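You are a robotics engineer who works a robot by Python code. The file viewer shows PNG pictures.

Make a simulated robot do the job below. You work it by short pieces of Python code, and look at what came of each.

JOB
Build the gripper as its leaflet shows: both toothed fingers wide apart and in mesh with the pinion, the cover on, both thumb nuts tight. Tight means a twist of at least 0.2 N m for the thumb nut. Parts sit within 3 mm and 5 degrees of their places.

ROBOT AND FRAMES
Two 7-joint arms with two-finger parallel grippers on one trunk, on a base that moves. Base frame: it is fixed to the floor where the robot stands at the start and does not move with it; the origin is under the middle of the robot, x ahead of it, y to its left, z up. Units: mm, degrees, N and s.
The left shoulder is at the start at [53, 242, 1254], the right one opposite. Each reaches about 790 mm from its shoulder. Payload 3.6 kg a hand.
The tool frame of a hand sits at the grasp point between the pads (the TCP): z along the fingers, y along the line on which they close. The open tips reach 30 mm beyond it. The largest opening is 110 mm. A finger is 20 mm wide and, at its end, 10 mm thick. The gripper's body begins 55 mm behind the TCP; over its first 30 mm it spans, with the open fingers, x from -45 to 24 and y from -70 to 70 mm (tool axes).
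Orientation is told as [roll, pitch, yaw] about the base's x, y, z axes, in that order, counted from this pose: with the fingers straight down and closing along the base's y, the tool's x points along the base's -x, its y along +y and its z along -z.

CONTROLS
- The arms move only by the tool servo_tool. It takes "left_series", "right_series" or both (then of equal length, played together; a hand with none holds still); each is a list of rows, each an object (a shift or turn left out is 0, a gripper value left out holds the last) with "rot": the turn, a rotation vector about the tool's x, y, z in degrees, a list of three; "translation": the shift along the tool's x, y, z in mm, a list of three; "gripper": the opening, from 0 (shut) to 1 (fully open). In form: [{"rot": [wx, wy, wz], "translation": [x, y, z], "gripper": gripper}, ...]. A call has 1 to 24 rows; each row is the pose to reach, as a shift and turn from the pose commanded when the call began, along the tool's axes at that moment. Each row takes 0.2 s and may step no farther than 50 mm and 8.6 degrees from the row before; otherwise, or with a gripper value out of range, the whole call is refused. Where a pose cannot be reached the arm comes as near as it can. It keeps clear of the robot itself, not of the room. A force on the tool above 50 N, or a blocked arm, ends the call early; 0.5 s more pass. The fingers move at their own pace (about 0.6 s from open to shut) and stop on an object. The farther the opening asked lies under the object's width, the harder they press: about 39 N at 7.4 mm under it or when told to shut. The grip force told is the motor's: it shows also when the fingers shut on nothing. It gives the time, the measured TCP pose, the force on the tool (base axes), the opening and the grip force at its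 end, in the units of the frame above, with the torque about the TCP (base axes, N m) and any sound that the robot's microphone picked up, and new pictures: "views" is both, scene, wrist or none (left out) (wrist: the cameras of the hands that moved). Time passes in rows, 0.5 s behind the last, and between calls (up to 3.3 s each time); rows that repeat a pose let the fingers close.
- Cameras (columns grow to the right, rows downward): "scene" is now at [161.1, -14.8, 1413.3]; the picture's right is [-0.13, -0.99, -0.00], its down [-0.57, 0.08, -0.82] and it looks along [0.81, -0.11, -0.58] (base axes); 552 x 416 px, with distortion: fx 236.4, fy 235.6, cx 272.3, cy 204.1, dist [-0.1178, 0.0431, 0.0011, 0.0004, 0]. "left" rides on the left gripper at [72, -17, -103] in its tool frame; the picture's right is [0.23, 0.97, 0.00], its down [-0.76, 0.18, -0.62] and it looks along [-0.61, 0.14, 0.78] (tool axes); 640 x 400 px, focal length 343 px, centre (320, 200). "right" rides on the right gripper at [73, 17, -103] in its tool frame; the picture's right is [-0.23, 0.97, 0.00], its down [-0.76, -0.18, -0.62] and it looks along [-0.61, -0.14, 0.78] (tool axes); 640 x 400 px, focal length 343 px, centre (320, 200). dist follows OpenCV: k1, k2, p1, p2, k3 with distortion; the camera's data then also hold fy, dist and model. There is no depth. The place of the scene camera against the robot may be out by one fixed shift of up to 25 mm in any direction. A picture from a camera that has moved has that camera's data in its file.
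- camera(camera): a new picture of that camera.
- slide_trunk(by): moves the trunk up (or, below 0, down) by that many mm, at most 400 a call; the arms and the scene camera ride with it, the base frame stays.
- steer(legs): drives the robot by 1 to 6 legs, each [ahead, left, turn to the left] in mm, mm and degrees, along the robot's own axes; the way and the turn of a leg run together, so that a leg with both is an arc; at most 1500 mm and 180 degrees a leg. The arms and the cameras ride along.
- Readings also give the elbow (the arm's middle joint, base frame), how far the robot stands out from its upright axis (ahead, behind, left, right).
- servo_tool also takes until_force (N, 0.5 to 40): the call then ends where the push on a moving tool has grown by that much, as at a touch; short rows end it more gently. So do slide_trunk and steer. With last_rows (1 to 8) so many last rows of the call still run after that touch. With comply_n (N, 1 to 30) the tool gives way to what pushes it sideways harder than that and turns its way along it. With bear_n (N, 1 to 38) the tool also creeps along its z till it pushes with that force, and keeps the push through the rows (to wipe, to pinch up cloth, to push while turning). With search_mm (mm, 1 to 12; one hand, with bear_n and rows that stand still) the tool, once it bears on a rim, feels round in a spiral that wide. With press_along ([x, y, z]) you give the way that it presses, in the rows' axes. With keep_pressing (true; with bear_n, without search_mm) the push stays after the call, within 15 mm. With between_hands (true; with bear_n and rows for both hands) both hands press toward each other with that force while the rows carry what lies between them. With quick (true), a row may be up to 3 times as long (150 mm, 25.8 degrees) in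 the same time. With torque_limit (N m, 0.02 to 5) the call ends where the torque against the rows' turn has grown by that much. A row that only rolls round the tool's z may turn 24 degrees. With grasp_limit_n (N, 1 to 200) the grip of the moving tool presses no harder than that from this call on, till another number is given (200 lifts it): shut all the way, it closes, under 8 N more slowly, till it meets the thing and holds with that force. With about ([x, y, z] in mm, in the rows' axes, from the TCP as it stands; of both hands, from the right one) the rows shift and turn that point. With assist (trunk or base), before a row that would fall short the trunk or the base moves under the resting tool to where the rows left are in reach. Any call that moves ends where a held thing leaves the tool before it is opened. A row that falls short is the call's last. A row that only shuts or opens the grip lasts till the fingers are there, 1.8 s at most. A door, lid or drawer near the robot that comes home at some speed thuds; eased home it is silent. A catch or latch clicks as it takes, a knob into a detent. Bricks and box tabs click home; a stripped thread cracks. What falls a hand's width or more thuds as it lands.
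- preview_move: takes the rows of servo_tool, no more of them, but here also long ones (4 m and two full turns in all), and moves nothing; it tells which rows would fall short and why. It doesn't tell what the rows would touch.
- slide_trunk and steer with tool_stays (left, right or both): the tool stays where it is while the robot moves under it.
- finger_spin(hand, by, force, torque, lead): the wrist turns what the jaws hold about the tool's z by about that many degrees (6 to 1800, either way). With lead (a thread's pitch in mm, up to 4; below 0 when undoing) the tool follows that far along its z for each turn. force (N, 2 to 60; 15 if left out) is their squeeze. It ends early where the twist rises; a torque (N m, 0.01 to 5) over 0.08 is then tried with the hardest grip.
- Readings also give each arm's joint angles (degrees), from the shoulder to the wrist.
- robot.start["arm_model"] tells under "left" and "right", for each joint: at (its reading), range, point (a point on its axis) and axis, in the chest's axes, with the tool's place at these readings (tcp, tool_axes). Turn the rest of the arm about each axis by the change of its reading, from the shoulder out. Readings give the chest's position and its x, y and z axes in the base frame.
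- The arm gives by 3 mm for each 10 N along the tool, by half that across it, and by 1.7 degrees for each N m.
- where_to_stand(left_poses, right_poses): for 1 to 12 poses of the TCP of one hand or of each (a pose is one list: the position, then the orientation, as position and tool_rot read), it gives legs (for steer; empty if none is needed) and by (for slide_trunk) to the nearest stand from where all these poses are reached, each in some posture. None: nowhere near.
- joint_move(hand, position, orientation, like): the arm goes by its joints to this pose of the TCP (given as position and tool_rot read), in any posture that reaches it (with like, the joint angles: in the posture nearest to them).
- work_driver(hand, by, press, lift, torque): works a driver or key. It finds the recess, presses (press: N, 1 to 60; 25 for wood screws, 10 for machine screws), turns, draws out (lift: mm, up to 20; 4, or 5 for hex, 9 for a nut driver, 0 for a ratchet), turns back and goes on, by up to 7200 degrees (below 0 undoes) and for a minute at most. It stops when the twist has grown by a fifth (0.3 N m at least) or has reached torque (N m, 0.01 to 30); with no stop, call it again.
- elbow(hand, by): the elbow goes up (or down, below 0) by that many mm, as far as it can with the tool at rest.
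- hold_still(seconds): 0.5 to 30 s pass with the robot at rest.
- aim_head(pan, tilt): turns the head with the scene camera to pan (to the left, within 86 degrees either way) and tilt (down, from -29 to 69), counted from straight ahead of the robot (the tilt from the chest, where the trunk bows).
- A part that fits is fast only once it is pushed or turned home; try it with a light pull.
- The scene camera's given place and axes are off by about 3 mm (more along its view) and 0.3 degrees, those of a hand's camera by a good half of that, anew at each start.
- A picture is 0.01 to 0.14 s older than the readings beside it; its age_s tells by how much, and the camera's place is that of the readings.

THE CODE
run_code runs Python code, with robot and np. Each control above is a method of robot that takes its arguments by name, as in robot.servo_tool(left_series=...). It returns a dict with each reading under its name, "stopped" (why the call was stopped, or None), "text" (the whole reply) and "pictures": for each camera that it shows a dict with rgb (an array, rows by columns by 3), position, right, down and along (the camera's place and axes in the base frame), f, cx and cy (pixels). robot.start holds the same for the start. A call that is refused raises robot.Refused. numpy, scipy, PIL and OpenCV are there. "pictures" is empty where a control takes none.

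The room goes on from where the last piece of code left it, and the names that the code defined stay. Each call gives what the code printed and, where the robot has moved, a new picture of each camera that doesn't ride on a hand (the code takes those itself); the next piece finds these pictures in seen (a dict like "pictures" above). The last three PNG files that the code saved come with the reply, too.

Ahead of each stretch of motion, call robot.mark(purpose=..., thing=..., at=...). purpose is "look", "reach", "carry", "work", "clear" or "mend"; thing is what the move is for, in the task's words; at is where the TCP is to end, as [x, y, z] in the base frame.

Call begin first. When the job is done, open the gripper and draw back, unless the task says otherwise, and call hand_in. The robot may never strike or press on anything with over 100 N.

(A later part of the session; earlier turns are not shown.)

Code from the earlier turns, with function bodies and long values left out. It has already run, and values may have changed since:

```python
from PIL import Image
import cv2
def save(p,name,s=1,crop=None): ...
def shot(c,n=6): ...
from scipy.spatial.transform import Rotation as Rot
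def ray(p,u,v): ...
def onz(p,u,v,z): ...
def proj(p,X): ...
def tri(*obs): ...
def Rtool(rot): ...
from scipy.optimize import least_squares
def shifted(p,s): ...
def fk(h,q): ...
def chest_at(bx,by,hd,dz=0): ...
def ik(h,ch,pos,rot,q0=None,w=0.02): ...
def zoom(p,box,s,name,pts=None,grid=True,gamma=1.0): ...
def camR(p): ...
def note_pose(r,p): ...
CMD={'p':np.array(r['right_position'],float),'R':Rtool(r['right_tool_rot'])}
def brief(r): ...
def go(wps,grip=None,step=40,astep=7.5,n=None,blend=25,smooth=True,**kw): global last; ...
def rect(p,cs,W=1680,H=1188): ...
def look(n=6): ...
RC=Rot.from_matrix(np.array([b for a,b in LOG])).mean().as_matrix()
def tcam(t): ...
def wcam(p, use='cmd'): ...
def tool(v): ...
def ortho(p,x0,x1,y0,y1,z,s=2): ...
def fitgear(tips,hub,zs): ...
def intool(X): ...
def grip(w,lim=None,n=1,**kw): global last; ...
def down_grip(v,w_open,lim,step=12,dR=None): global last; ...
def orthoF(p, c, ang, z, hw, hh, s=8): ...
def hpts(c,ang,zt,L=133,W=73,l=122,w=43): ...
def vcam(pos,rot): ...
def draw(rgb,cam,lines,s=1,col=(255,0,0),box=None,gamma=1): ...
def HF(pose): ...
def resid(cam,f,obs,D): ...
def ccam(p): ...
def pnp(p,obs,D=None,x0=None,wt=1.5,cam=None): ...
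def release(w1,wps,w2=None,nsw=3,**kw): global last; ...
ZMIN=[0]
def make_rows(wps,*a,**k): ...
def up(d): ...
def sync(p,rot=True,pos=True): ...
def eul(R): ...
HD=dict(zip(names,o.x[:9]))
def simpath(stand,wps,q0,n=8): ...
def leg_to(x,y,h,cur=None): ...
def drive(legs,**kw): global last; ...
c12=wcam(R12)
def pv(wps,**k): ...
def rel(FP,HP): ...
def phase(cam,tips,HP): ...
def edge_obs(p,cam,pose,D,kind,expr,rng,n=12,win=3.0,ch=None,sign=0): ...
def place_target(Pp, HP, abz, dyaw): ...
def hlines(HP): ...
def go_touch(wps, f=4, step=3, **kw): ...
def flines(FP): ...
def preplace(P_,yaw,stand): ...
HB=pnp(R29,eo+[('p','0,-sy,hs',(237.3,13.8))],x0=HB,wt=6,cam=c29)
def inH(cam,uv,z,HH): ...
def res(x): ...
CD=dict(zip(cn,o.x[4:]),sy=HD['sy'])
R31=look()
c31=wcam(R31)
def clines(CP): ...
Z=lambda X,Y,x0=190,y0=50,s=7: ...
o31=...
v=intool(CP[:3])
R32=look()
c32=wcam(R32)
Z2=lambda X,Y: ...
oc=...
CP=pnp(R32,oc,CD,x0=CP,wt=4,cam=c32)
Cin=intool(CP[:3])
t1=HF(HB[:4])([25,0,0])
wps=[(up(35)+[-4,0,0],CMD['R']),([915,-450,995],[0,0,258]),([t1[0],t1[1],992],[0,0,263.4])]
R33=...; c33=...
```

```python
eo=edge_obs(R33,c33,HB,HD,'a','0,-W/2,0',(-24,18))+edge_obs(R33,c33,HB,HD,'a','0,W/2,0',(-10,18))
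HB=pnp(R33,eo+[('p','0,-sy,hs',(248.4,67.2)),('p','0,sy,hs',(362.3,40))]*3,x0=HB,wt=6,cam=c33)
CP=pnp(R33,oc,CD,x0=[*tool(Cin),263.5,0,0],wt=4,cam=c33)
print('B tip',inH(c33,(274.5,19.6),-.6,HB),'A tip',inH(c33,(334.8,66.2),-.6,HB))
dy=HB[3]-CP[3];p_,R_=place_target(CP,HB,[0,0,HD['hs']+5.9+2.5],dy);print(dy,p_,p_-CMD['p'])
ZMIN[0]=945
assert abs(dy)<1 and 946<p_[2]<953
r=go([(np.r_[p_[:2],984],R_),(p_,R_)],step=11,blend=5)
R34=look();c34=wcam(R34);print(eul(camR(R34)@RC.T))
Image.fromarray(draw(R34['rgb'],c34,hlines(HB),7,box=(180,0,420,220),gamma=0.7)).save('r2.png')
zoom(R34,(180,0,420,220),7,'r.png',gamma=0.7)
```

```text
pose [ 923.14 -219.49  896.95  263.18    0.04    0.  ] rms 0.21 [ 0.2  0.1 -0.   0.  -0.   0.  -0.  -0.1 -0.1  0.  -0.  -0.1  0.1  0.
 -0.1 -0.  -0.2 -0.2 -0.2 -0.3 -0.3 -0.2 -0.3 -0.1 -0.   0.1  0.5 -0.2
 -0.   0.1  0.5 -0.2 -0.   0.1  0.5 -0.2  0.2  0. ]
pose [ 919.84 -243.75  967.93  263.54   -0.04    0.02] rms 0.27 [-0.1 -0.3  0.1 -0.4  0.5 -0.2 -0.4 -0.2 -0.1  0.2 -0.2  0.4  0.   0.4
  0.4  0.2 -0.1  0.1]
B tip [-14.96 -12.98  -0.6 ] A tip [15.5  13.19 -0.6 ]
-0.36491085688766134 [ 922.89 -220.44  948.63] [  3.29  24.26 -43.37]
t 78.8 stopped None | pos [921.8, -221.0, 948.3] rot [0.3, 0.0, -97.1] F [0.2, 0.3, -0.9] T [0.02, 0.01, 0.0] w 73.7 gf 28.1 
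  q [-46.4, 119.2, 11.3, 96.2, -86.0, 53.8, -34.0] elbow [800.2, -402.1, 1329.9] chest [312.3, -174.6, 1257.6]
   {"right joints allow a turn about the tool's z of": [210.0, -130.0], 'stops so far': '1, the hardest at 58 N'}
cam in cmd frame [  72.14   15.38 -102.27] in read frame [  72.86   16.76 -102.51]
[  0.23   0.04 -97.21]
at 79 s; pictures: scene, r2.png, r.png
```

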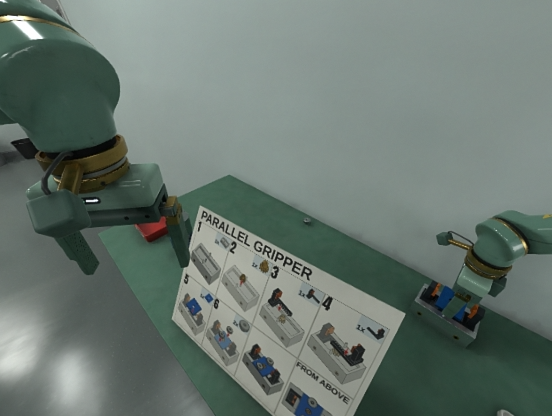

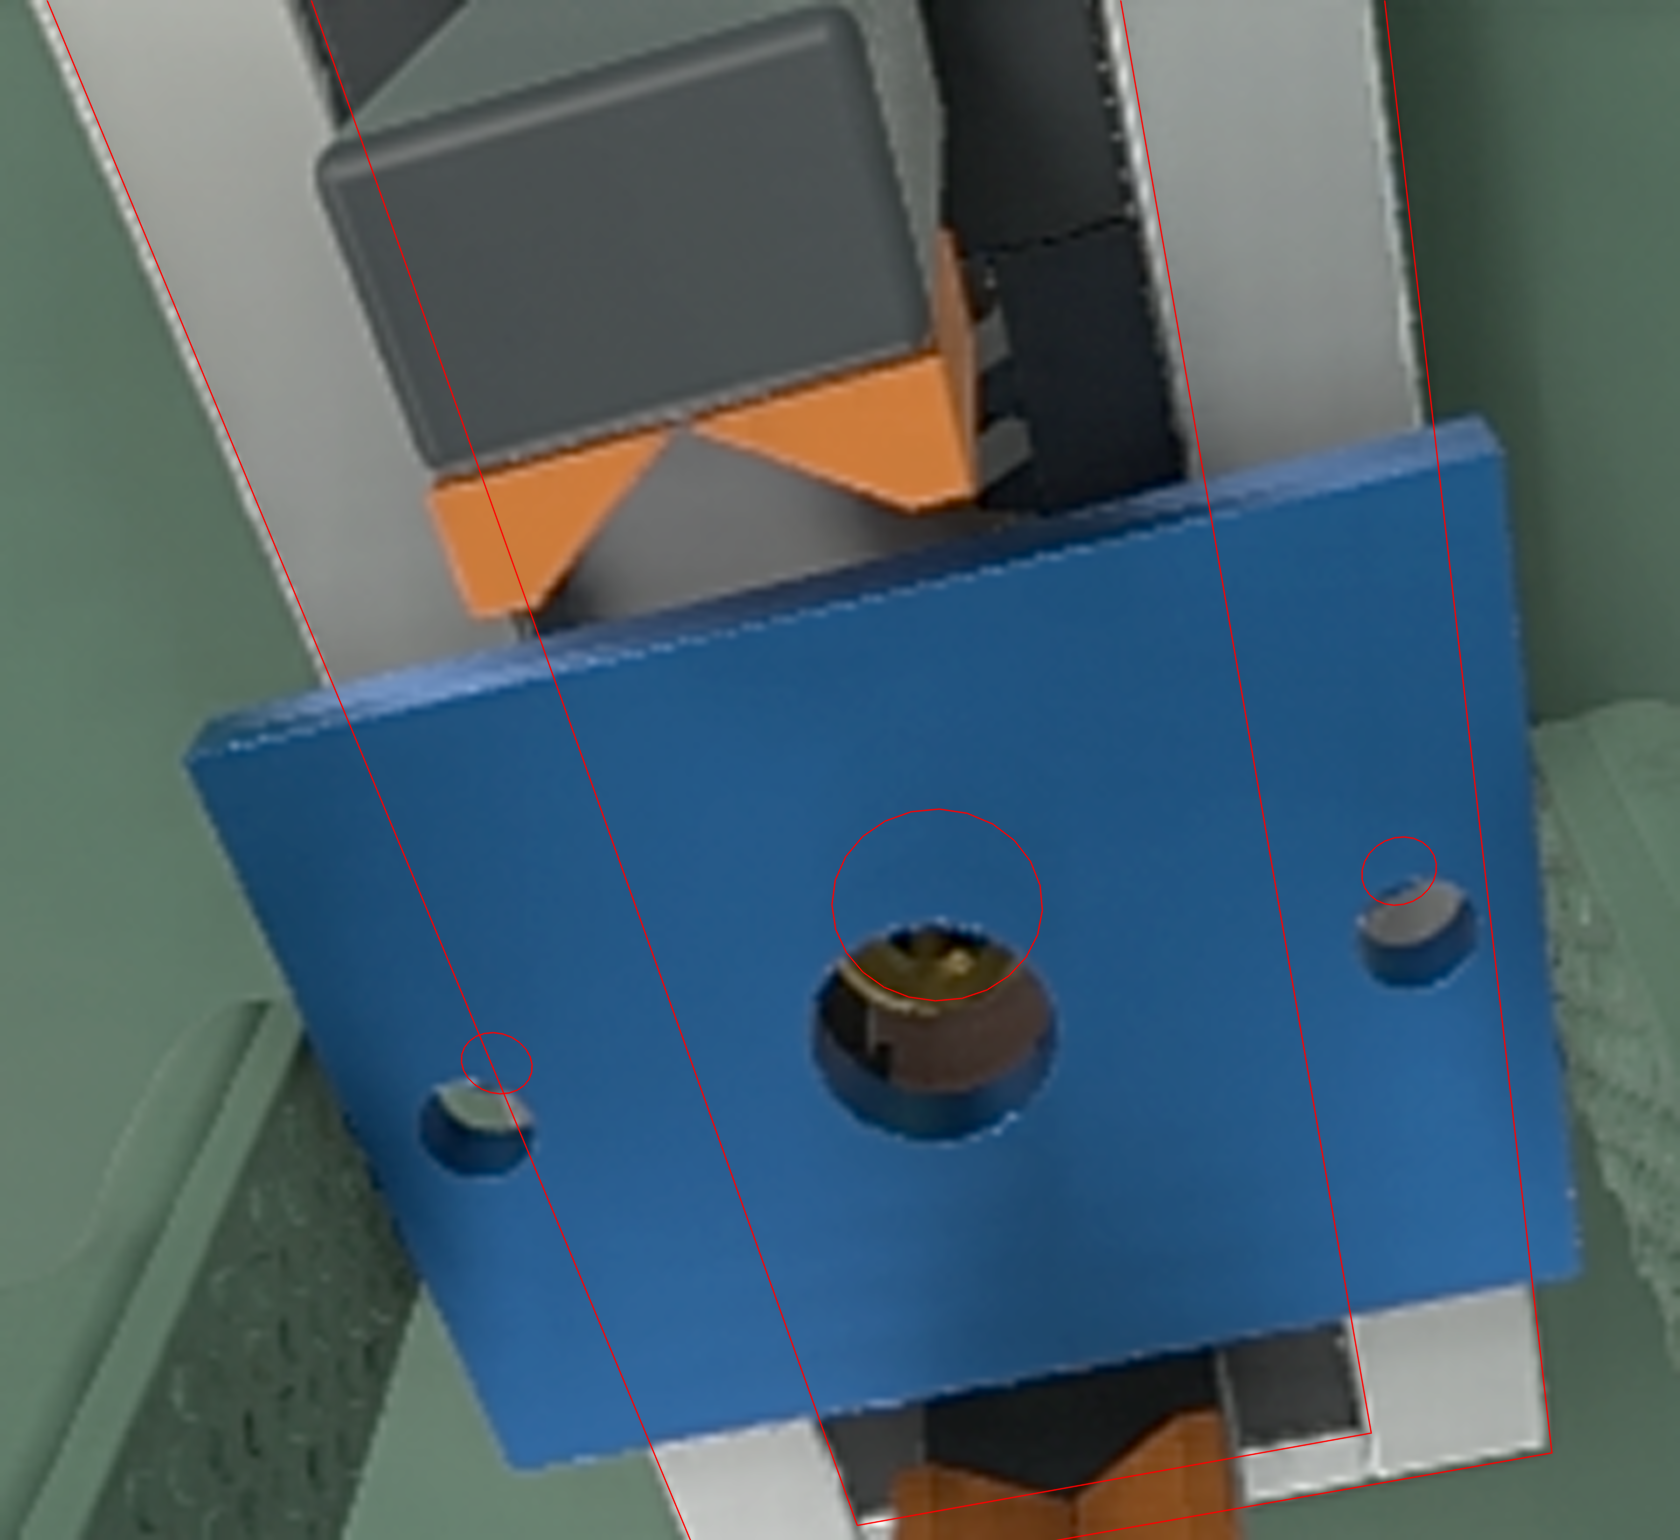

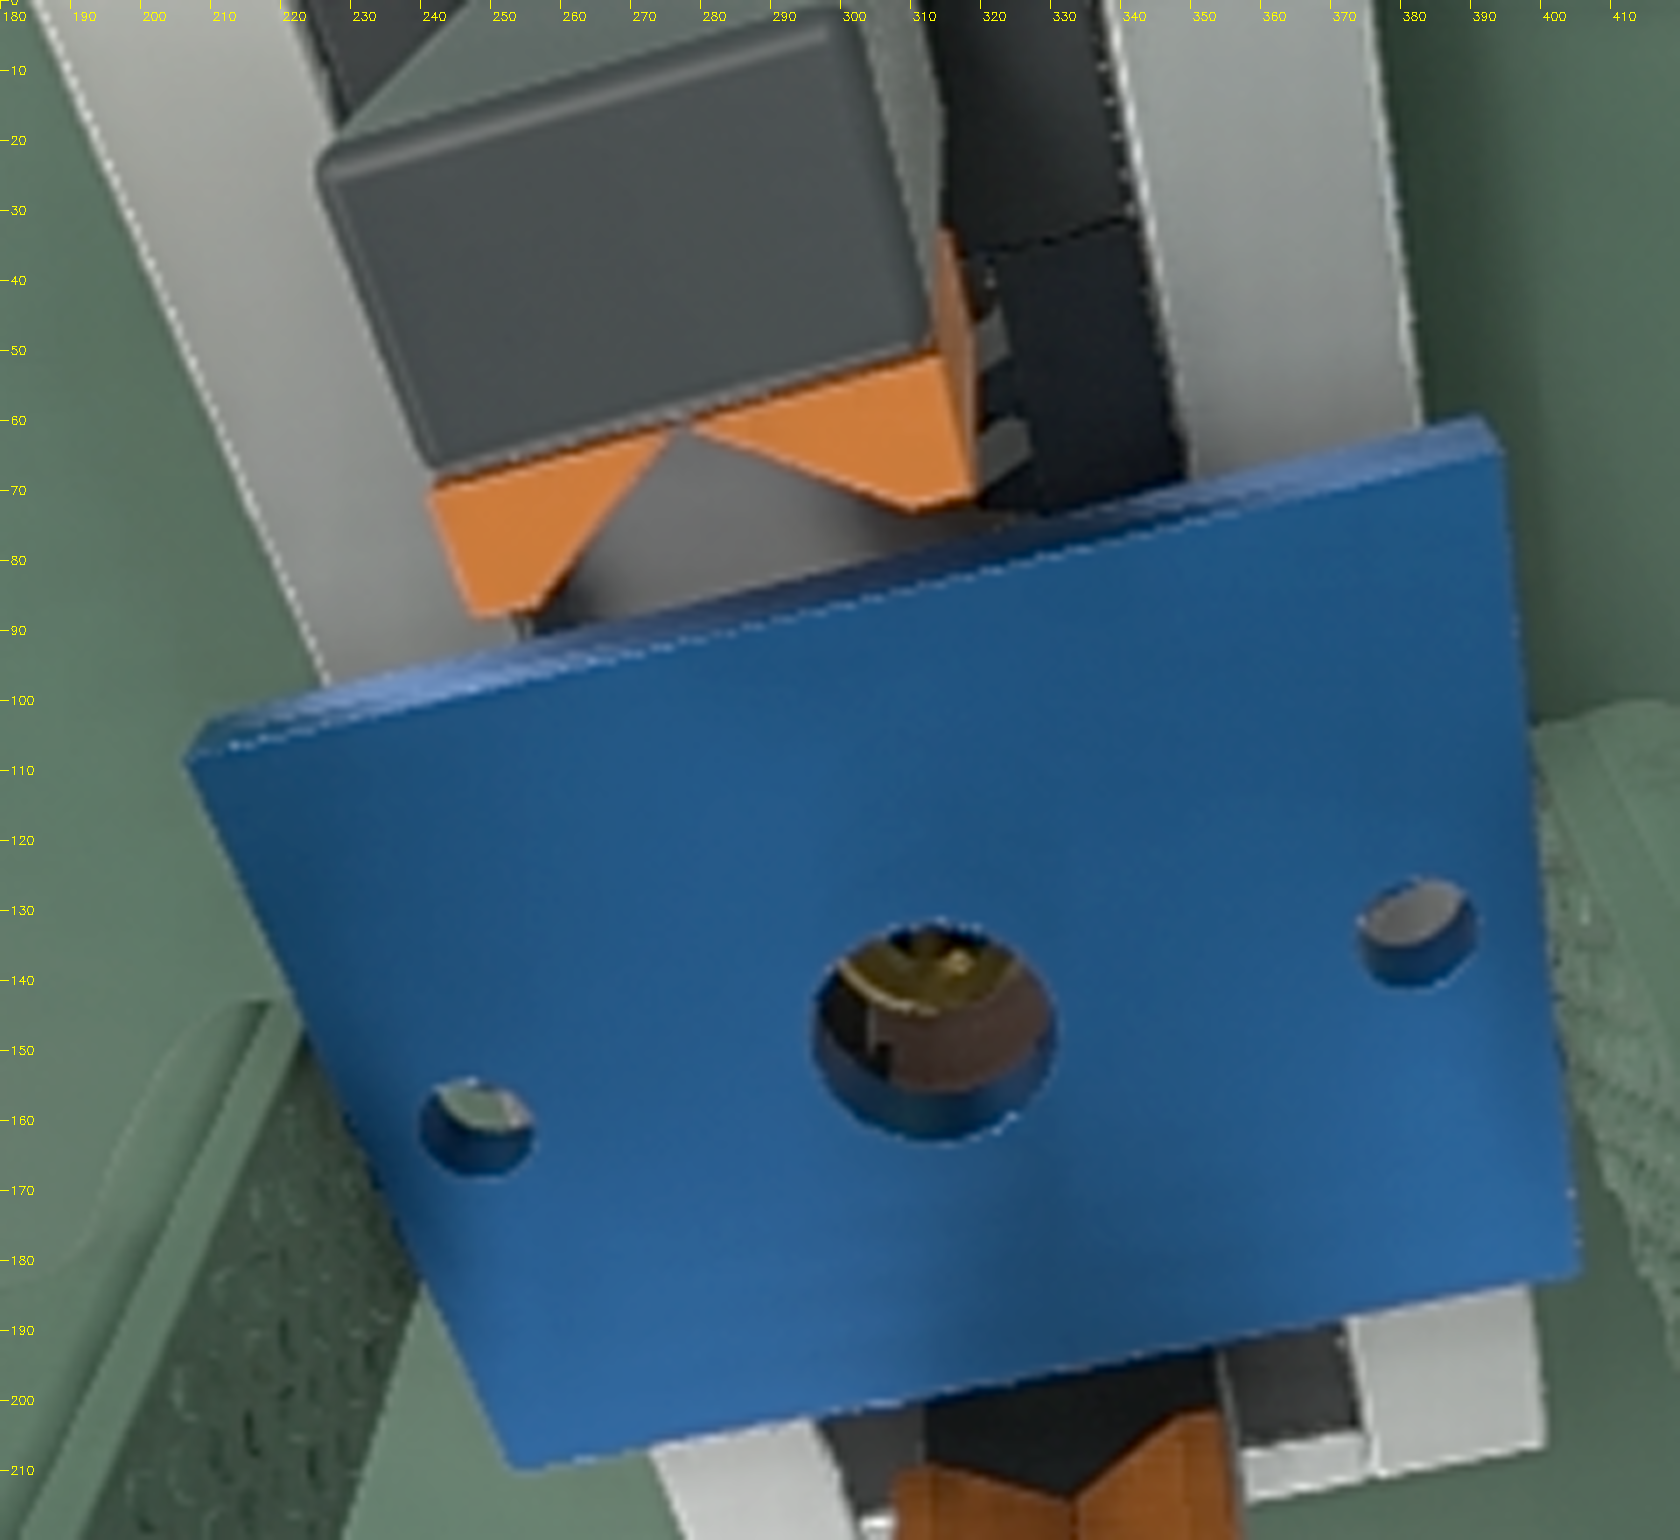

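```python
eo=edge_obs(R34,c34,HB,HD,'a','0,-W/2,0',(-36,2))+edge_obs(R34,c34,HB,HD,'a','0,W/2,0',(-50,-28))+edge_obs(R34,c34,HB,HD,'a','0,W/2,0',(52,63),5)+edge_obs(R34,c34,HB,HD,'a','0,-W/2,0',(53,63),5)+edge_obs(R34,c34,HB,HD,'b','L/2,0,0',(25,34),5)+edge_obs(R34,c34,HB,HD,'b','L/2,0,0',(-34,-25),5)
for wt in (2,6,20):
    HB2=pnp(R34,eo,x0=HB,wt=wt,cam=c34)
    CP=pnp(R34,oc,CD,x0=[*tool(Cin),263.5,0,0],wt=4,cam=c34)
    print(Rot.from_euler('z',HB2[3],degrees=True).as_matrix().T@(CP[:3]-HF(HB2)([0,0,19.2])),CP[3]-HB2[3])
print('A front',inH(c34,(333,33.3),-.6,HB2))
```

```text
pose [ 922.67 -219.42  896.51  263.44   -0.23   -0.11] rms 0.91 [ 0.5  0.6  0.4  0.4  0.4 -0.7  0.8 -3.7  2.2 -2.9 -1.1  1.7  0.1  0.1
 -0.   0.  -0.   0.  -0.1 -0.1 -0.  -0.2 -0.1  0.2  0.1  0.2  0.3  0.4
  0.3  0.2 -0.2 -0.1 -0.1 -0.2 -0.2  0.2  0.1  0.2  0.2  0.1 -0.5 -0.2]
pose [ 923.18 -219.47  924.54  263.06   -0.03    0.03] rms 0.27 [-0.  -0.3  0.1 -0.4  0.4 -0.1 -0.5 -0.2 -0.1  0.2 -0.2  0.4  0.   0.4
  0.4  0.1 -0.1  0.1]
[0.03 0.44 8.83] -0.38133897293590735
pose [ 922.64 -219.45  896.57  263.45   -0.04   -0.02] rms 0.91 [ 0.4  0.6  0.3  0.4  0.3 -0.7  0.8 -3.7  2.2 -2.9 -1.1  1.7  0.1  0.1
 -0.   0.  -0.   0.  -0.  -0.1 -0.  -0.2 -0.1  0.2  0.1  0.3  0.4  0.4
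  0.3  0.3 -0.2 -0.2 -0.2 -0.3 -0.4  0.3  0.2  0.4  0.3  0.2 -0.3 -0.1]
pose [ 923.18 -219.47  924.54  263.06   -0.03    0.03] rms 0.27 [-0.  -0.3  0.1 -0.4  0.4 -0.1 -0.5 -0.2 -0.1  0.2 -0.2  0.4  0.   0.4
  0.4  0.1 -0.1  0.1]
[-0.04  0.52  8.77] -0.3876614105195699
pose [ 922.64 -219.46  896.58  263.45   -0.     -0.  ] rms 0.91 [ 0.4  0.6  0.3  0.4  0.3 -0.7  0.8 -3.7  2.2 -2.9 -1.1  1.7  0.1  0.1
 -0.   0.  -0.   0.  -0.  -0.1 -0.  -0.2 -0.1  0.2  0.1  0.3  0.4  0.4
  0.4  0.3 -0.3 -0.2 -0.2 -0.3 -0.4  0.3  0.3  0.4  0.3  0.2 -0.1 -0. ]
pose [ 923.18 -219.47  924.54  263.06   -0.03    0.03] rms 0.27 [-0.  -0.3  0.1 -0.4  0.4 -0.1 -0.5 -0.2 -0.1  0.2 -0.2  0.4  0.   0.4
  0.4  0.1 -0.1  0.1]
[-0.05  0.54  8.76] -0.38890012755092584
A front [-35.74  17.71  -0.6 ]
at 79 s; pictures: none, as the robot has not moved
```

```python
HB=pnp(R34,eo[:5]+eo[12:],x0=HB,wt=5,cam=c34)
p_,R_=place_target(CP,HB,[0,0,HD['hs']+5.9+1.5],0.8*(HB[3]-CP[3]));print(p_-CMD['p'])
ZMIN[0]=920
r=go_touch([(p_,R_),(p_-[0,0,22.5],R_)],5,2.5)
R35=look();c35=wcam(R35)
Image.fromarray(draw(R35['rgb'],c35,hlines(HB),6,box=(160,0,430,240),gamma=0.7)).save('r2.png')
```

```text
pose [ 922.65 -219.06  897.03  263.48   -0.05   -0.01] rms 0.16 [-0.1  0.1 -0.1 -0.1 -0.1  0.1  0.  -0.   0.  -0.1 -0.  -0.1 -0.1  0.
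 -0.1 -0.   0.2  0.1  0.   0.1  0.2  0.1  0.  -0.2 -0.2 -0.2 -0.3 -0.3
  0.3  0.2  0.3  0.2  0.2 -0.3 -0. ]
[-0.53  0.41 -0.9 ]
t 81.7 stopped stopped in row 12 (right hand): the force on the tool changed by as much as was asked; the commanded pose now lies on the row's line, as far along as the tool got | pos [921.9, -220.6, 927.7] rot [0.3, 0.0, -96.5] F [-1.5, -1.3, 1.0] T [-0.03, -0.04, 0.01] w 73.7 gf 28.4 
  q [-51.5, 119.9, 13.2, 94.6, -85.5, 50.5, -33.3] elbow [800.3, -392.0, 1319.9] chest [311.9, -173.7, 1257.7]
   {"right joints allow a turn about the tool's z of": [210.0, -130.0], 'stops so far': '1, the hardest at 58 N', 'stopped in row 12 (right hand)': "the force on the tool changed by as much as was asked; the commanded pose now lies on the row's line, as far along as the tool got"}
cmd moved [ -0.53   0.41 -20.6 ]
cam in cmd frame [  71.32   15.61 -102.37] in read frame [  71.89   16.7  -102.61]
at 82 s; pictures: scene, r2.png
```

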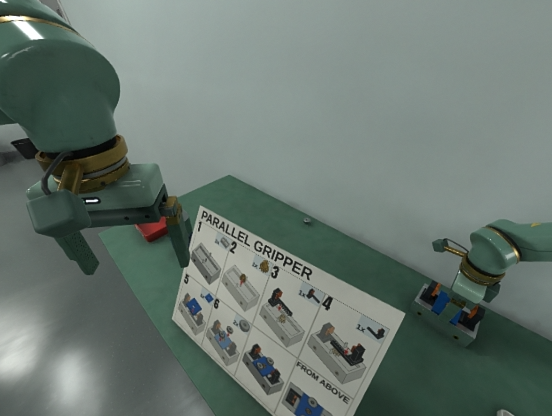

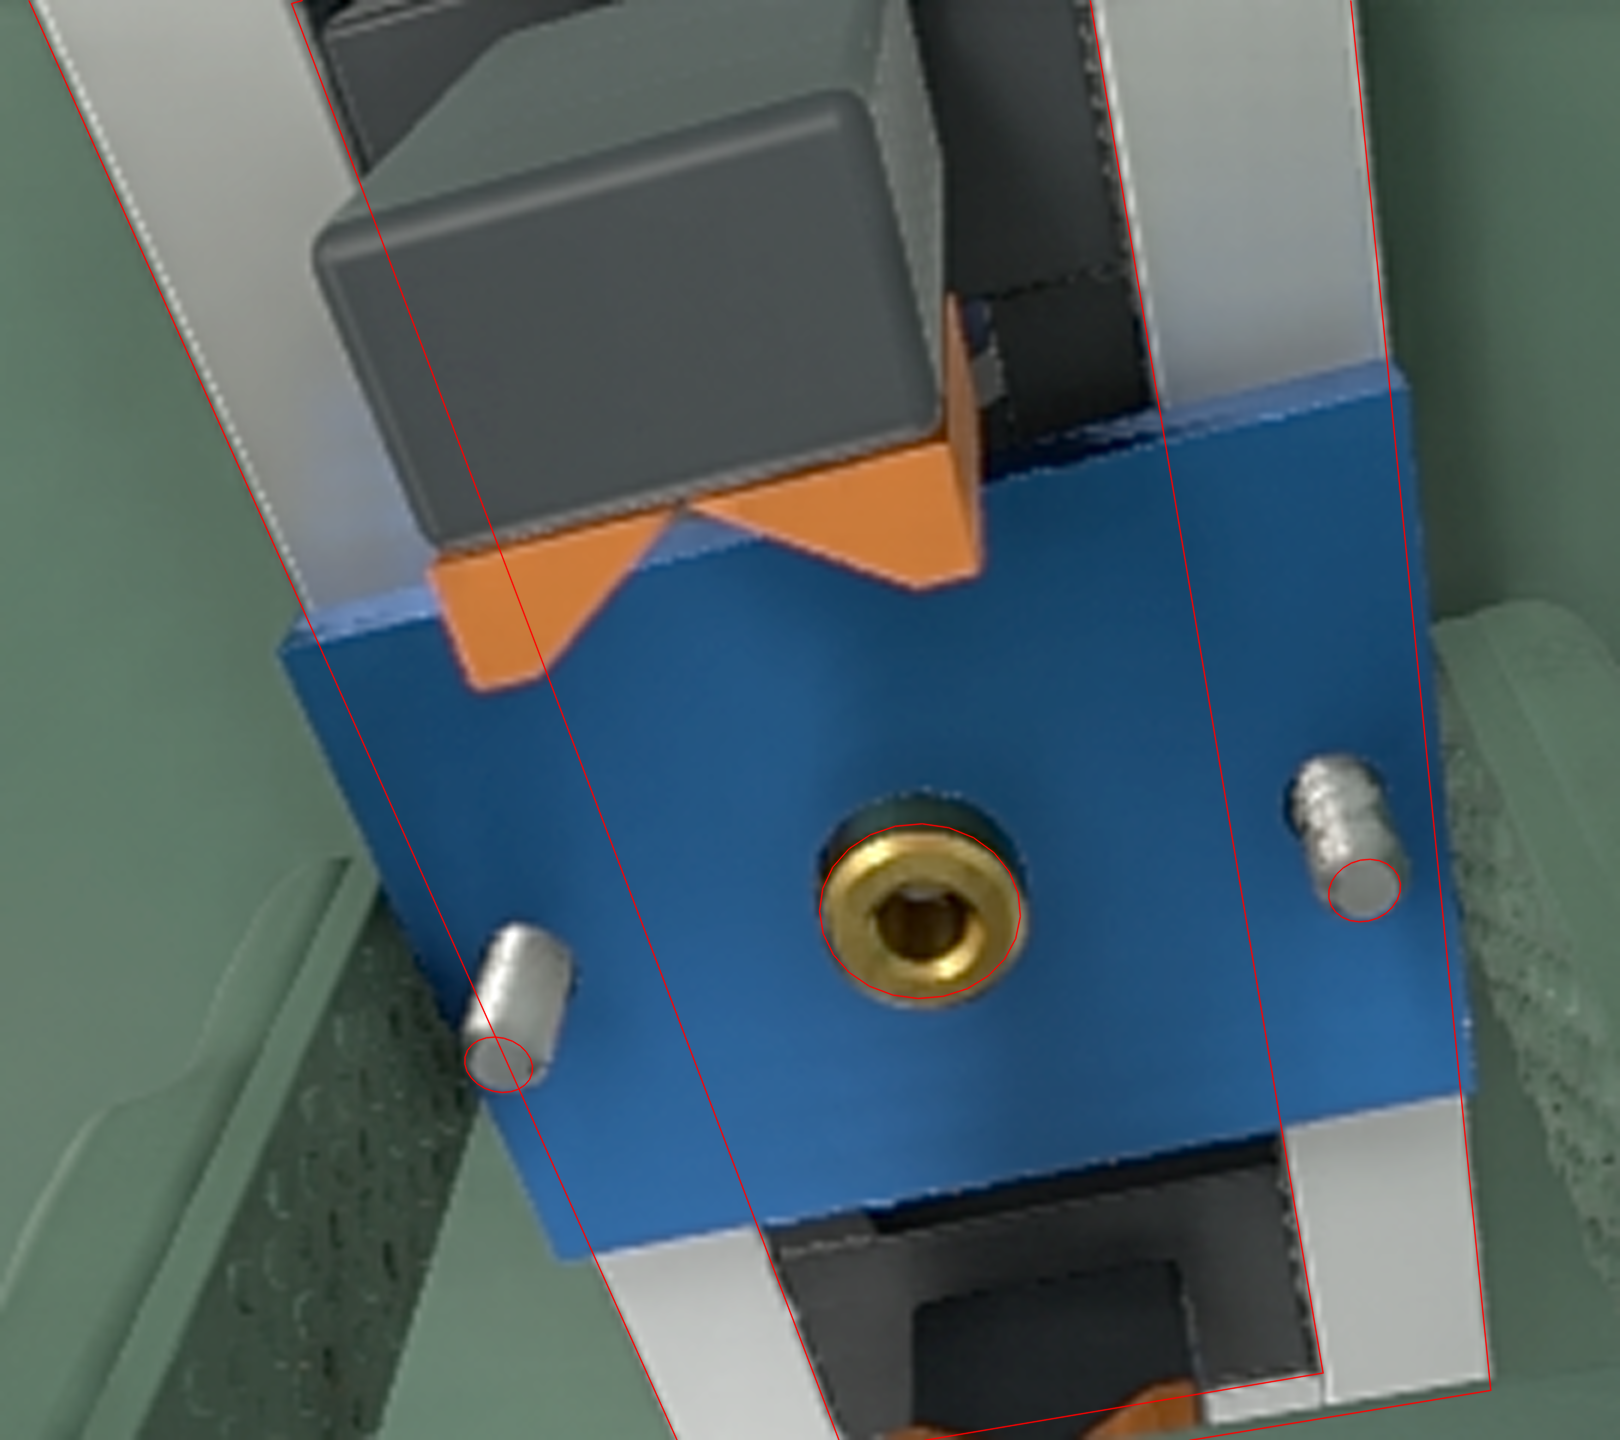

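```python
ZMIN[0]=926
end=up(62)
robot.mark(purpose='clear',thing='cover',at=end.tolist())
release(88,[(end,CMD['R'])],step=22)
R36=look();c36=wcam(R36)
CPh=np.r_[HB[:2],HB[2]+5.9,HB[3]]
Image.fromarray(draw(R36['rgb'],c36,hlines(HB)+clines(CPh),7,box=(190,0,420,200),gamma=0.7)).save('r2.png')
N1=onz(c12,500.8,79.5,862);print(N1)
ST3=(45,-200,47.7)
wps=[preplace([N1[0]+12,N1[1]+8,960],330,ST3)];print(wps);pv(wps)
simpath((*ST3,0),[([N1[0],N1[1],960],330),([N1[0],N1[1],884],330)],[0,130,-70,125,-70,30,-120])
```

```text
t 83.5 stopped None | pos [920.8, -218.8, 988.5] rot [0.5, 0.1, -96.6] F [0.1, 0.3, -0.2] T [0.0, 0.01, 0.05] w 87.8 gf 0.1 
  q [-36.5, 119.2, 7.2, 99.0, -86.1, 59.4, -36.8] elbow [790.5, -413.9, 1353.1] chest [312.2, -173.7, 1257.7]
   {"right joints allow a turn about the tool's z of": [210.0, -130.0], 'stops so far': '1, the hardest at 58 N'}
cam in cmd frame [  70.7    15.48 -100.67] in read frame [  69.82   18.1  -101.92]
[ 519.66 -424.11  862.  ]
[(array([ 773.06, -417.21,  960.  ]), [0, 0, 330.0])]
11 every row is in reach
stand (45, -200, 47.7, 0) start [ 500.05 -488.14  968.32] -35.83370864456113
   [np.float64(519.6582933465852), np.float64(-424.1070999494321), 960] 330 [ -59.   60.   80.  130. -164. -164. -172.] err 215.0 marg 0 [ 392. -601. 1193.]
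   [np.float64(519.6582933465852), np.float64(-424.1070999494321), 884] 330 [ -50.   67.   55.  113. -164. -164. -172.] err 269.1 marg 0 [ 430. -577. 1185.]
at 84 s; pictures: scene, r2.png
```

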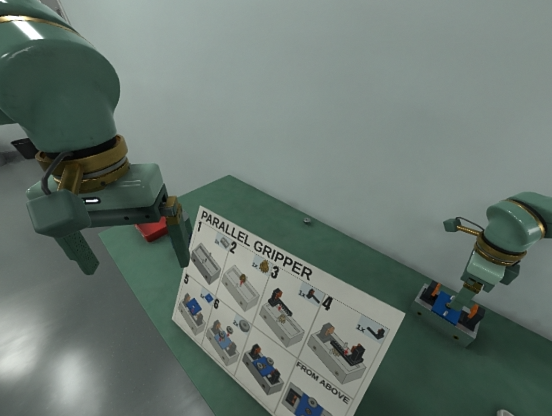

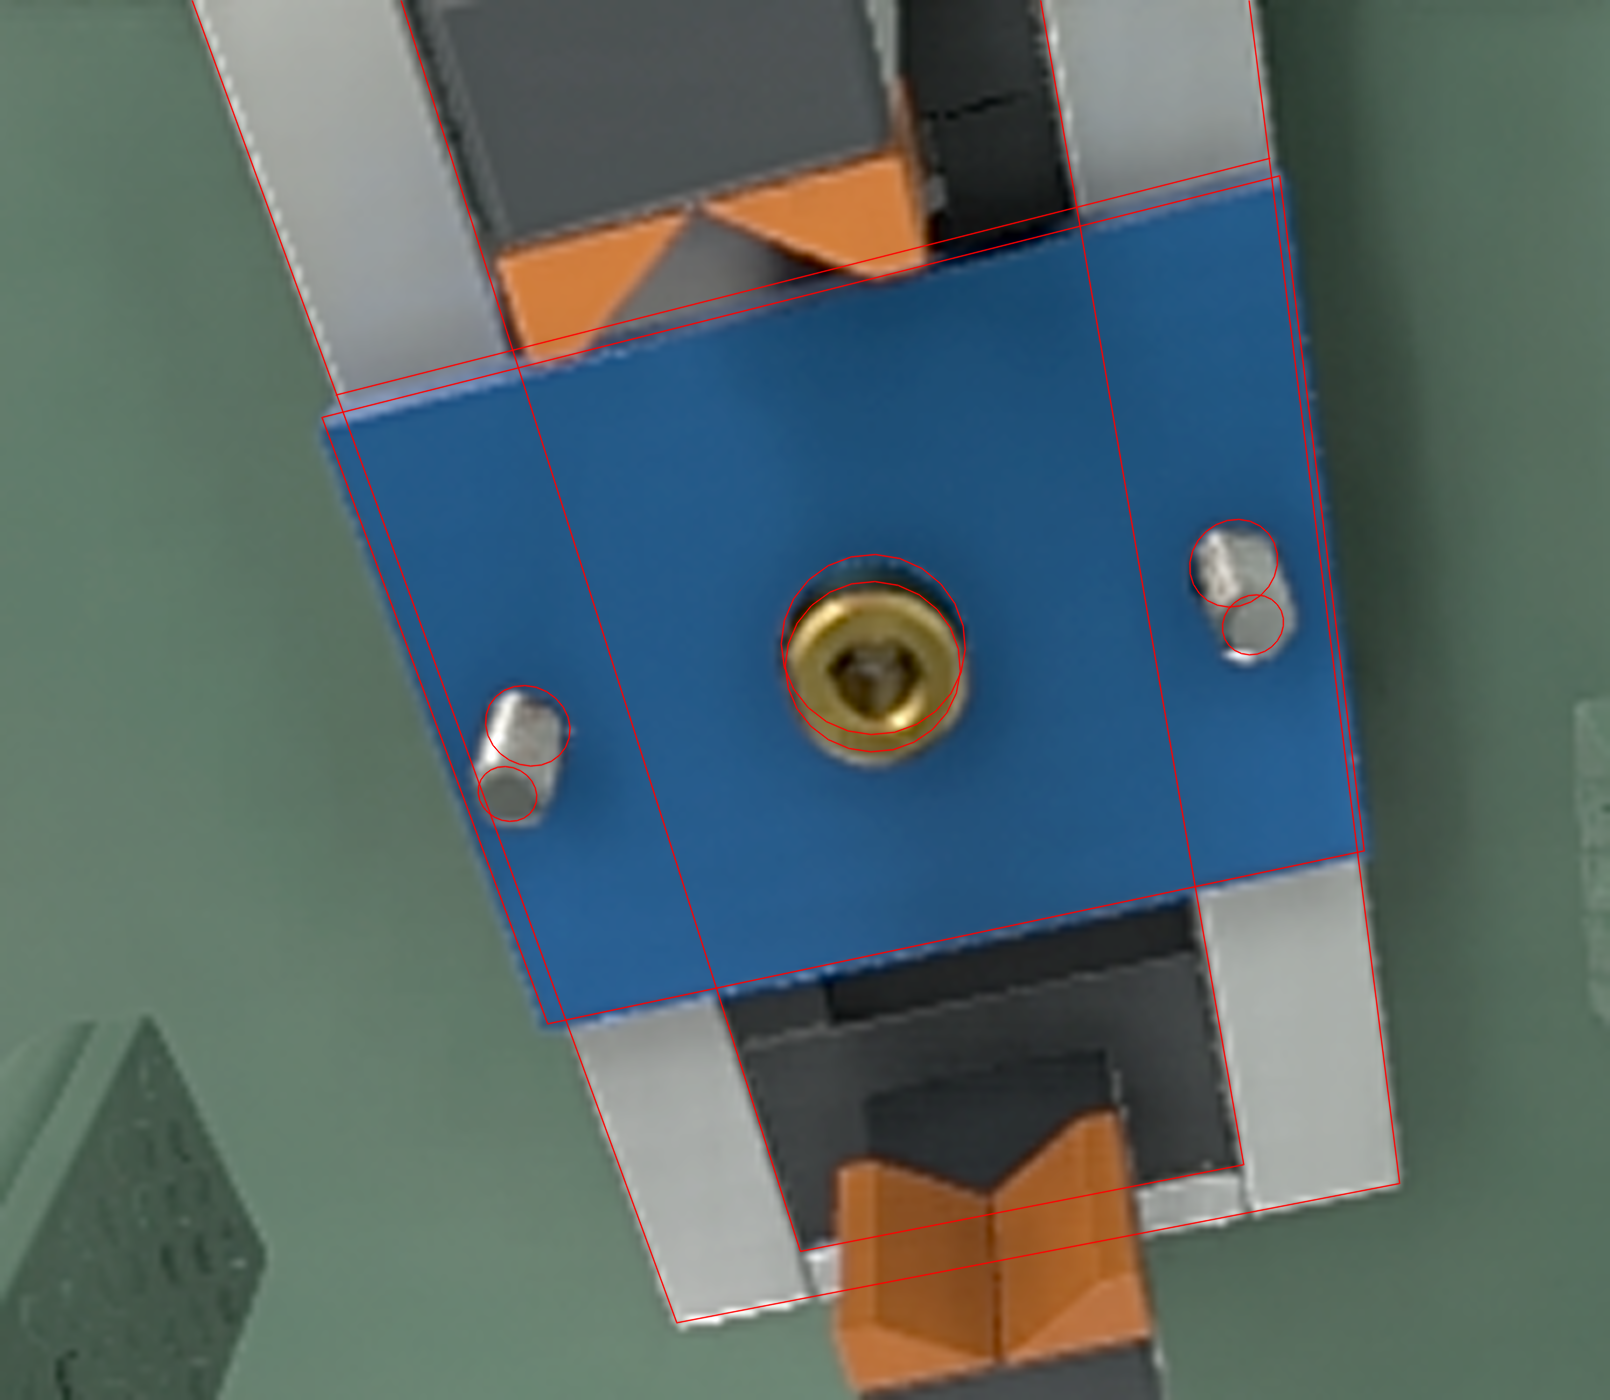

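```python
robot.mark(purpose='reach',thing='thumb nut',at=[float(N1[0]),float(N1[1]),885])
ST3=(25,-200,47.7)
wps=[([880,-315,992],[0,0,290]),preplace([N1[0]+28,N1[1],955],330,ST3)]
if pv(wps):
    r=go(wps,grip=46)
    if not r['stopped']:
        drive([leg_to(*ST3)])
        R37=look();sync(R37);c37=ccam(R37);save(R37,'r.png',2)
        u,v=proj(c37,N1)[0].astype(int);box=(max(u-40,0),max(v-40,0),u+40,v+40);print(box);zoom(R37,box,14,'r2.png',gamma=0.7)
```

```text
11 every row is in reach
t 86.1 stopped None | pos [807.5, -425.5, 954.2] rot [-0.1, -0.2, -29.8] F [0.1, -0.6, -0.7] T [0.02, 0.02, -0.01] w 45.7 gf 0.0 
  q [10.4, 122.9, -65.8, 122.8, -89.7, 29.5, -104.3] elbow [708.3, -511.5, 1403.3] chest [312.3, -173.8, 1257.7]
   {"right joints allow a turn about the tool's z of": [360.0, -60.0], 'stops so far': '1, the hardest at 58 N'}
t 88.6 stopped None | pos [548.2, -426.5, 954.5] rot [0.1, -0.2, -30.0] F [-0.3, 0.2, 0.0] T [0.01, -0.03, 0.03] w 45.7 gf 0.0 
  q [10.5, 122.8, -66.0, 122.8, -89.7, 29.2, -104.2] elbow [448.8, -512.4, 1401.6] chest [50.5, -175.4, 1257.5]
   {'stops so far': '1, the hardest at 58 N'}
[27.7, -198.9, 47.5] left [201.3, 173.9, 1205.3] [-62.7, 289.6, 1374.0]
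cam in cmd frame [  72.57   15.69 -101.73] in read frame [  72.57   15.69 -101.73]
sync [ 548.13 -427.21  953.92] [  0.14  -0.25 -30.05] cam-derived [  0.18  -0.3  -30.1 ]
(np.int64(242), np.int64(8), np.int64(322), np.int64(88))
at 89 s; pictures: scene, r.png, r2.png
```

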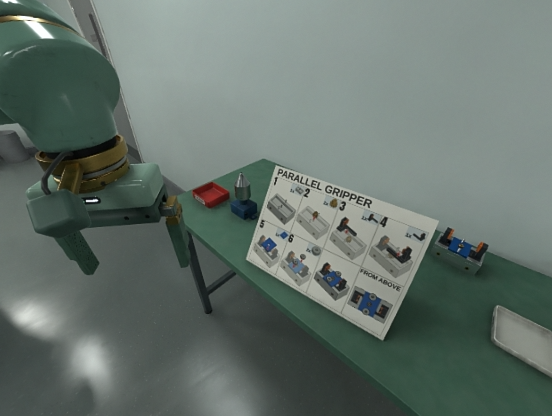

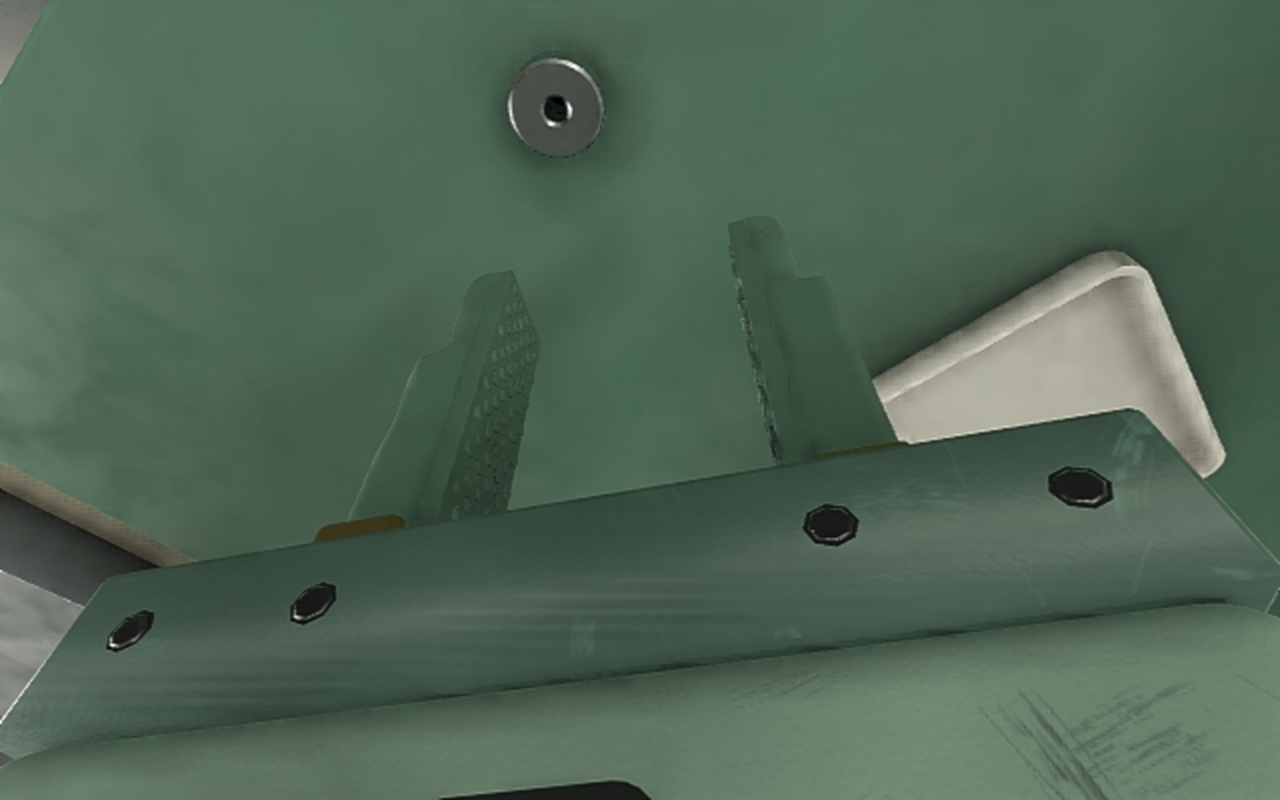

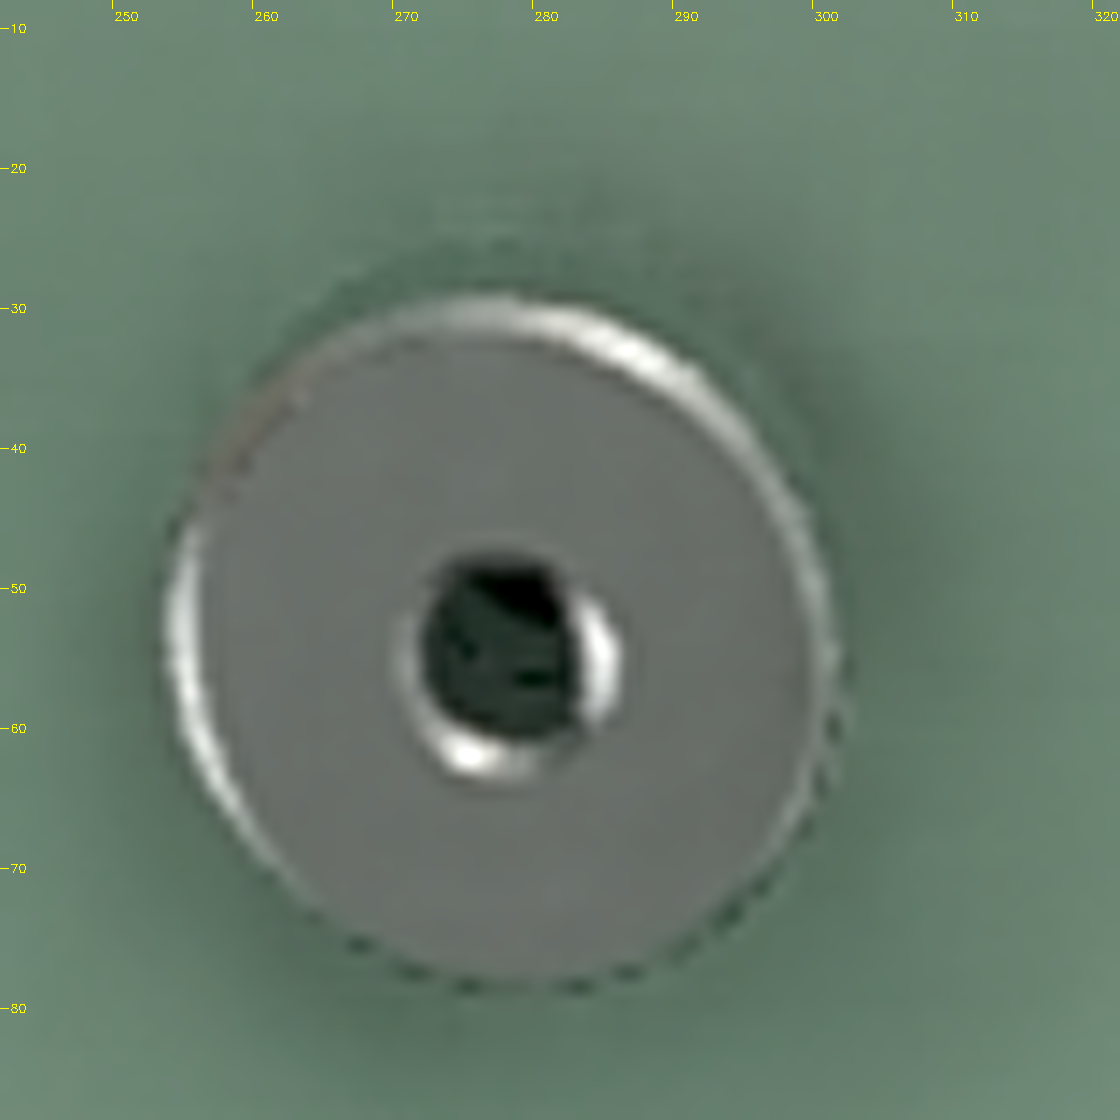

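```python
X,e=tri((c37,278.1,55.3),(c12,500.8,79.8));print(X,e)
print('dia',np.linalg.norm(onz(c37,253.7,53.5,X[2]-1)-onz(c37,302.3,56,X[2]-1)))
ZMIN[0]=900
r=go([([X[0],X[1],909],[0,0,330])],grip=42,step=20)
R38=look();c38=wcam(R38);print(eul(camR(R38)@RC.T));zoom(R38,(270,85,360,170),13,'r2.png',gamma=0.7)
```

```text
[ 518.63 -426.55  866.93] [1.0, 1.0]
dia 25.945083031728167
t 90.0 stopped None | pos [518.5, -427.0, 909.8] rot [0.1, -0.1, -30.0] F [0.2, 0.1, 0.0] T [-0.02, 0.01, -0.01] w 41.8 gf 0.1 
  q [7.4, 116.1, -68.9, 124.5, -113.0, 25.2, -81.1] elbow [463.9, -515.0, 1368.9] chest [52.4, -174.9, 1257.6]
   {"right joints allow a turn about the tool's z of": [320.0, -160.0], 'stops so far': '1, the hardest at 58 N'}
cam in cmd frame [  72.52   18.35 -101.7 ] in read frame [  72.46   18.98 -100.99]
[  0.09  -0.12 -30.07]
at 90 s; pictures: scene, r2.png
```

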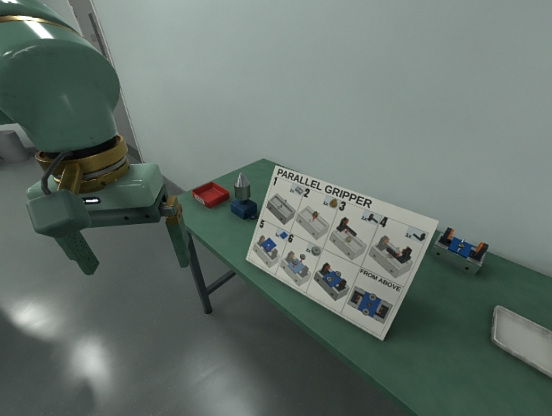

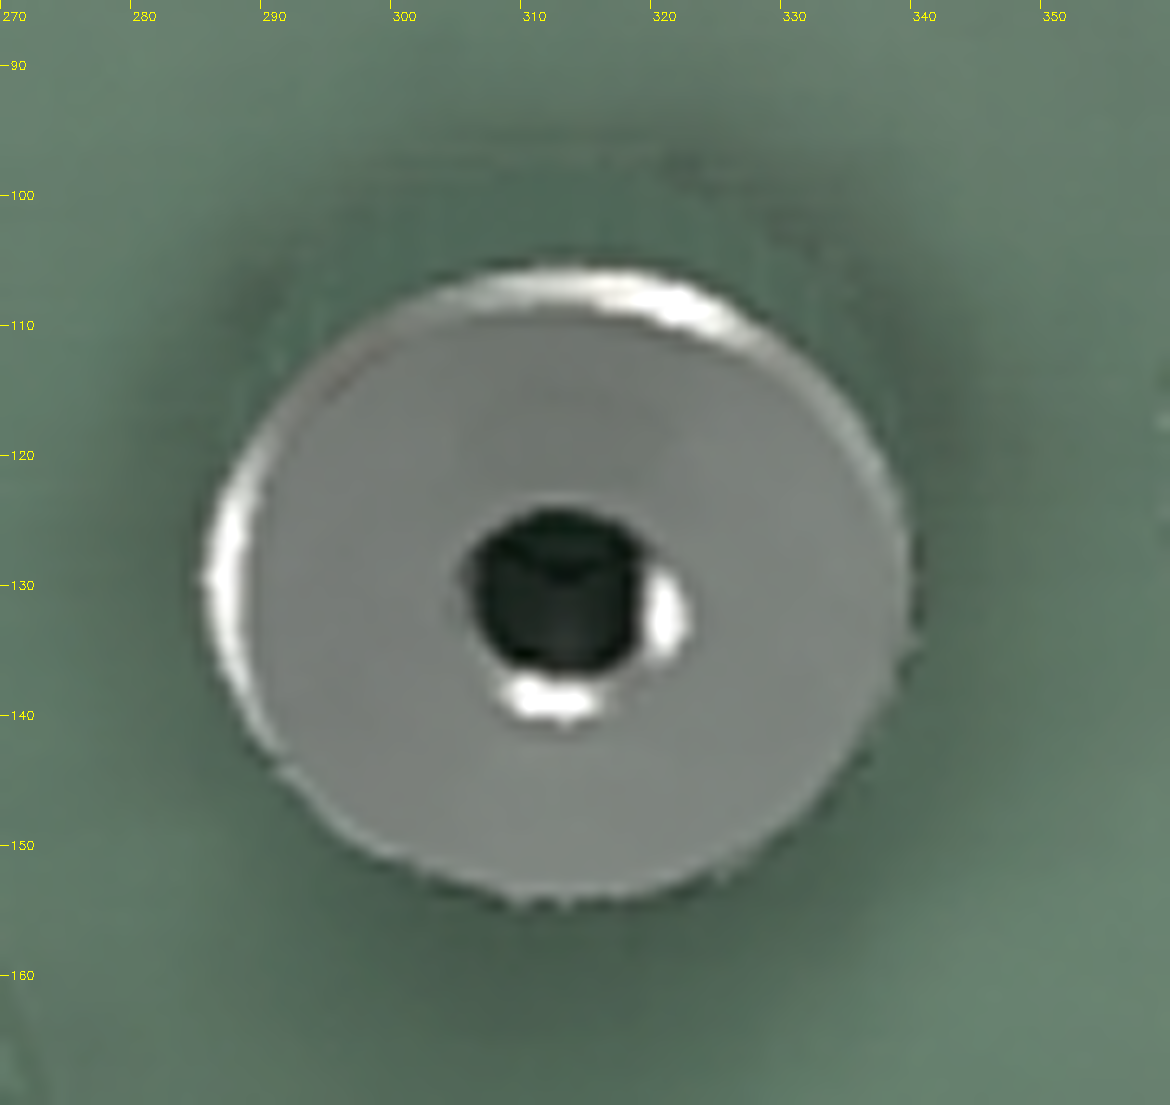

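```python
rim37=[(253.7,52),(277,29),(302,55),(279,78.5),(262,70),(296.5,70.5),(295,37.5),(260,36.3)]
rim38=[(285.6,129.5),(313,105.4),(340.3,130),(313,154.4),(294,147.3),(331.5,147.8),(333,113),(293.5,112.5)]
def circ(cam,pts,z):
    P_=np.array([onz(cam,u,v,z) for u,v in pts])[:,:2]
    o=least_squares(lambda c:np.linalg.norm(P_-c[:2],axis=1)-c[2],[*P_.mean(0),12]);return o.x,np.abs(o.fun).max()
for z in (861,863,865,867): print(z,circ(c37,rim37,z),circ(c38,rim38,z))
X,e=tri((c37,278.1,55.3),(c38,313.1,131.5));print(X,e,intool(X))
for h in (8,10,12,16,18):
    d=(c38['position']-X);d[2]=0;d/=np.linalg.norm(d);print(h,proj(c38,X+13*d-[0,0,h]))
a=R38['rgb'][85:130,275:352].astype(float);a=np.clip((a-a.mean((0,1))*0.55)*4,0,255).astype(np.uint8)
Image.fromarray(cv2.resize(a,None,fx=13,fy=13,interpolation=cv2.INTER_CUBIC)).save('r.png')
```

```text
861 (array([ 520.13, -428.43,   13.01]), np.float64(0.30270034874145146)) (array([ 520.57, -429.35,   13.27]), np.float64(0.14232177181033379))
863 (array([ 519.88, -427.88,   12.88]), np.float64(0.29962546571193194)) (array([ 519.85, -428.62,   13.09]), np.float64(0.1404513277097692))
865 (array([ 519.62, -427.33,   12.74]), np.float64(0.2965505826901431)) (array([ 519.13, -427.88,   12.92]), np.float64(0.1385808835841118))
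867 (array([ 519.36, -426.78,   12.61]), np.float64(0.29347569969875664)) (array([ 518.41, -427.15,   12.74]), np.float64(0.13671043946631656))
[ 519.91 -428.23  863.68] [0.3, 0.3] [-1.95 -0.81 45.32]
8 [[314.6   98.61]]
10 [[314.64  96.97]]
12 [[314.69  95.37]]
16 [[314.78  92.25]]
18 [[314.83  90.74]]
at 90 s; pictures: r.png
```

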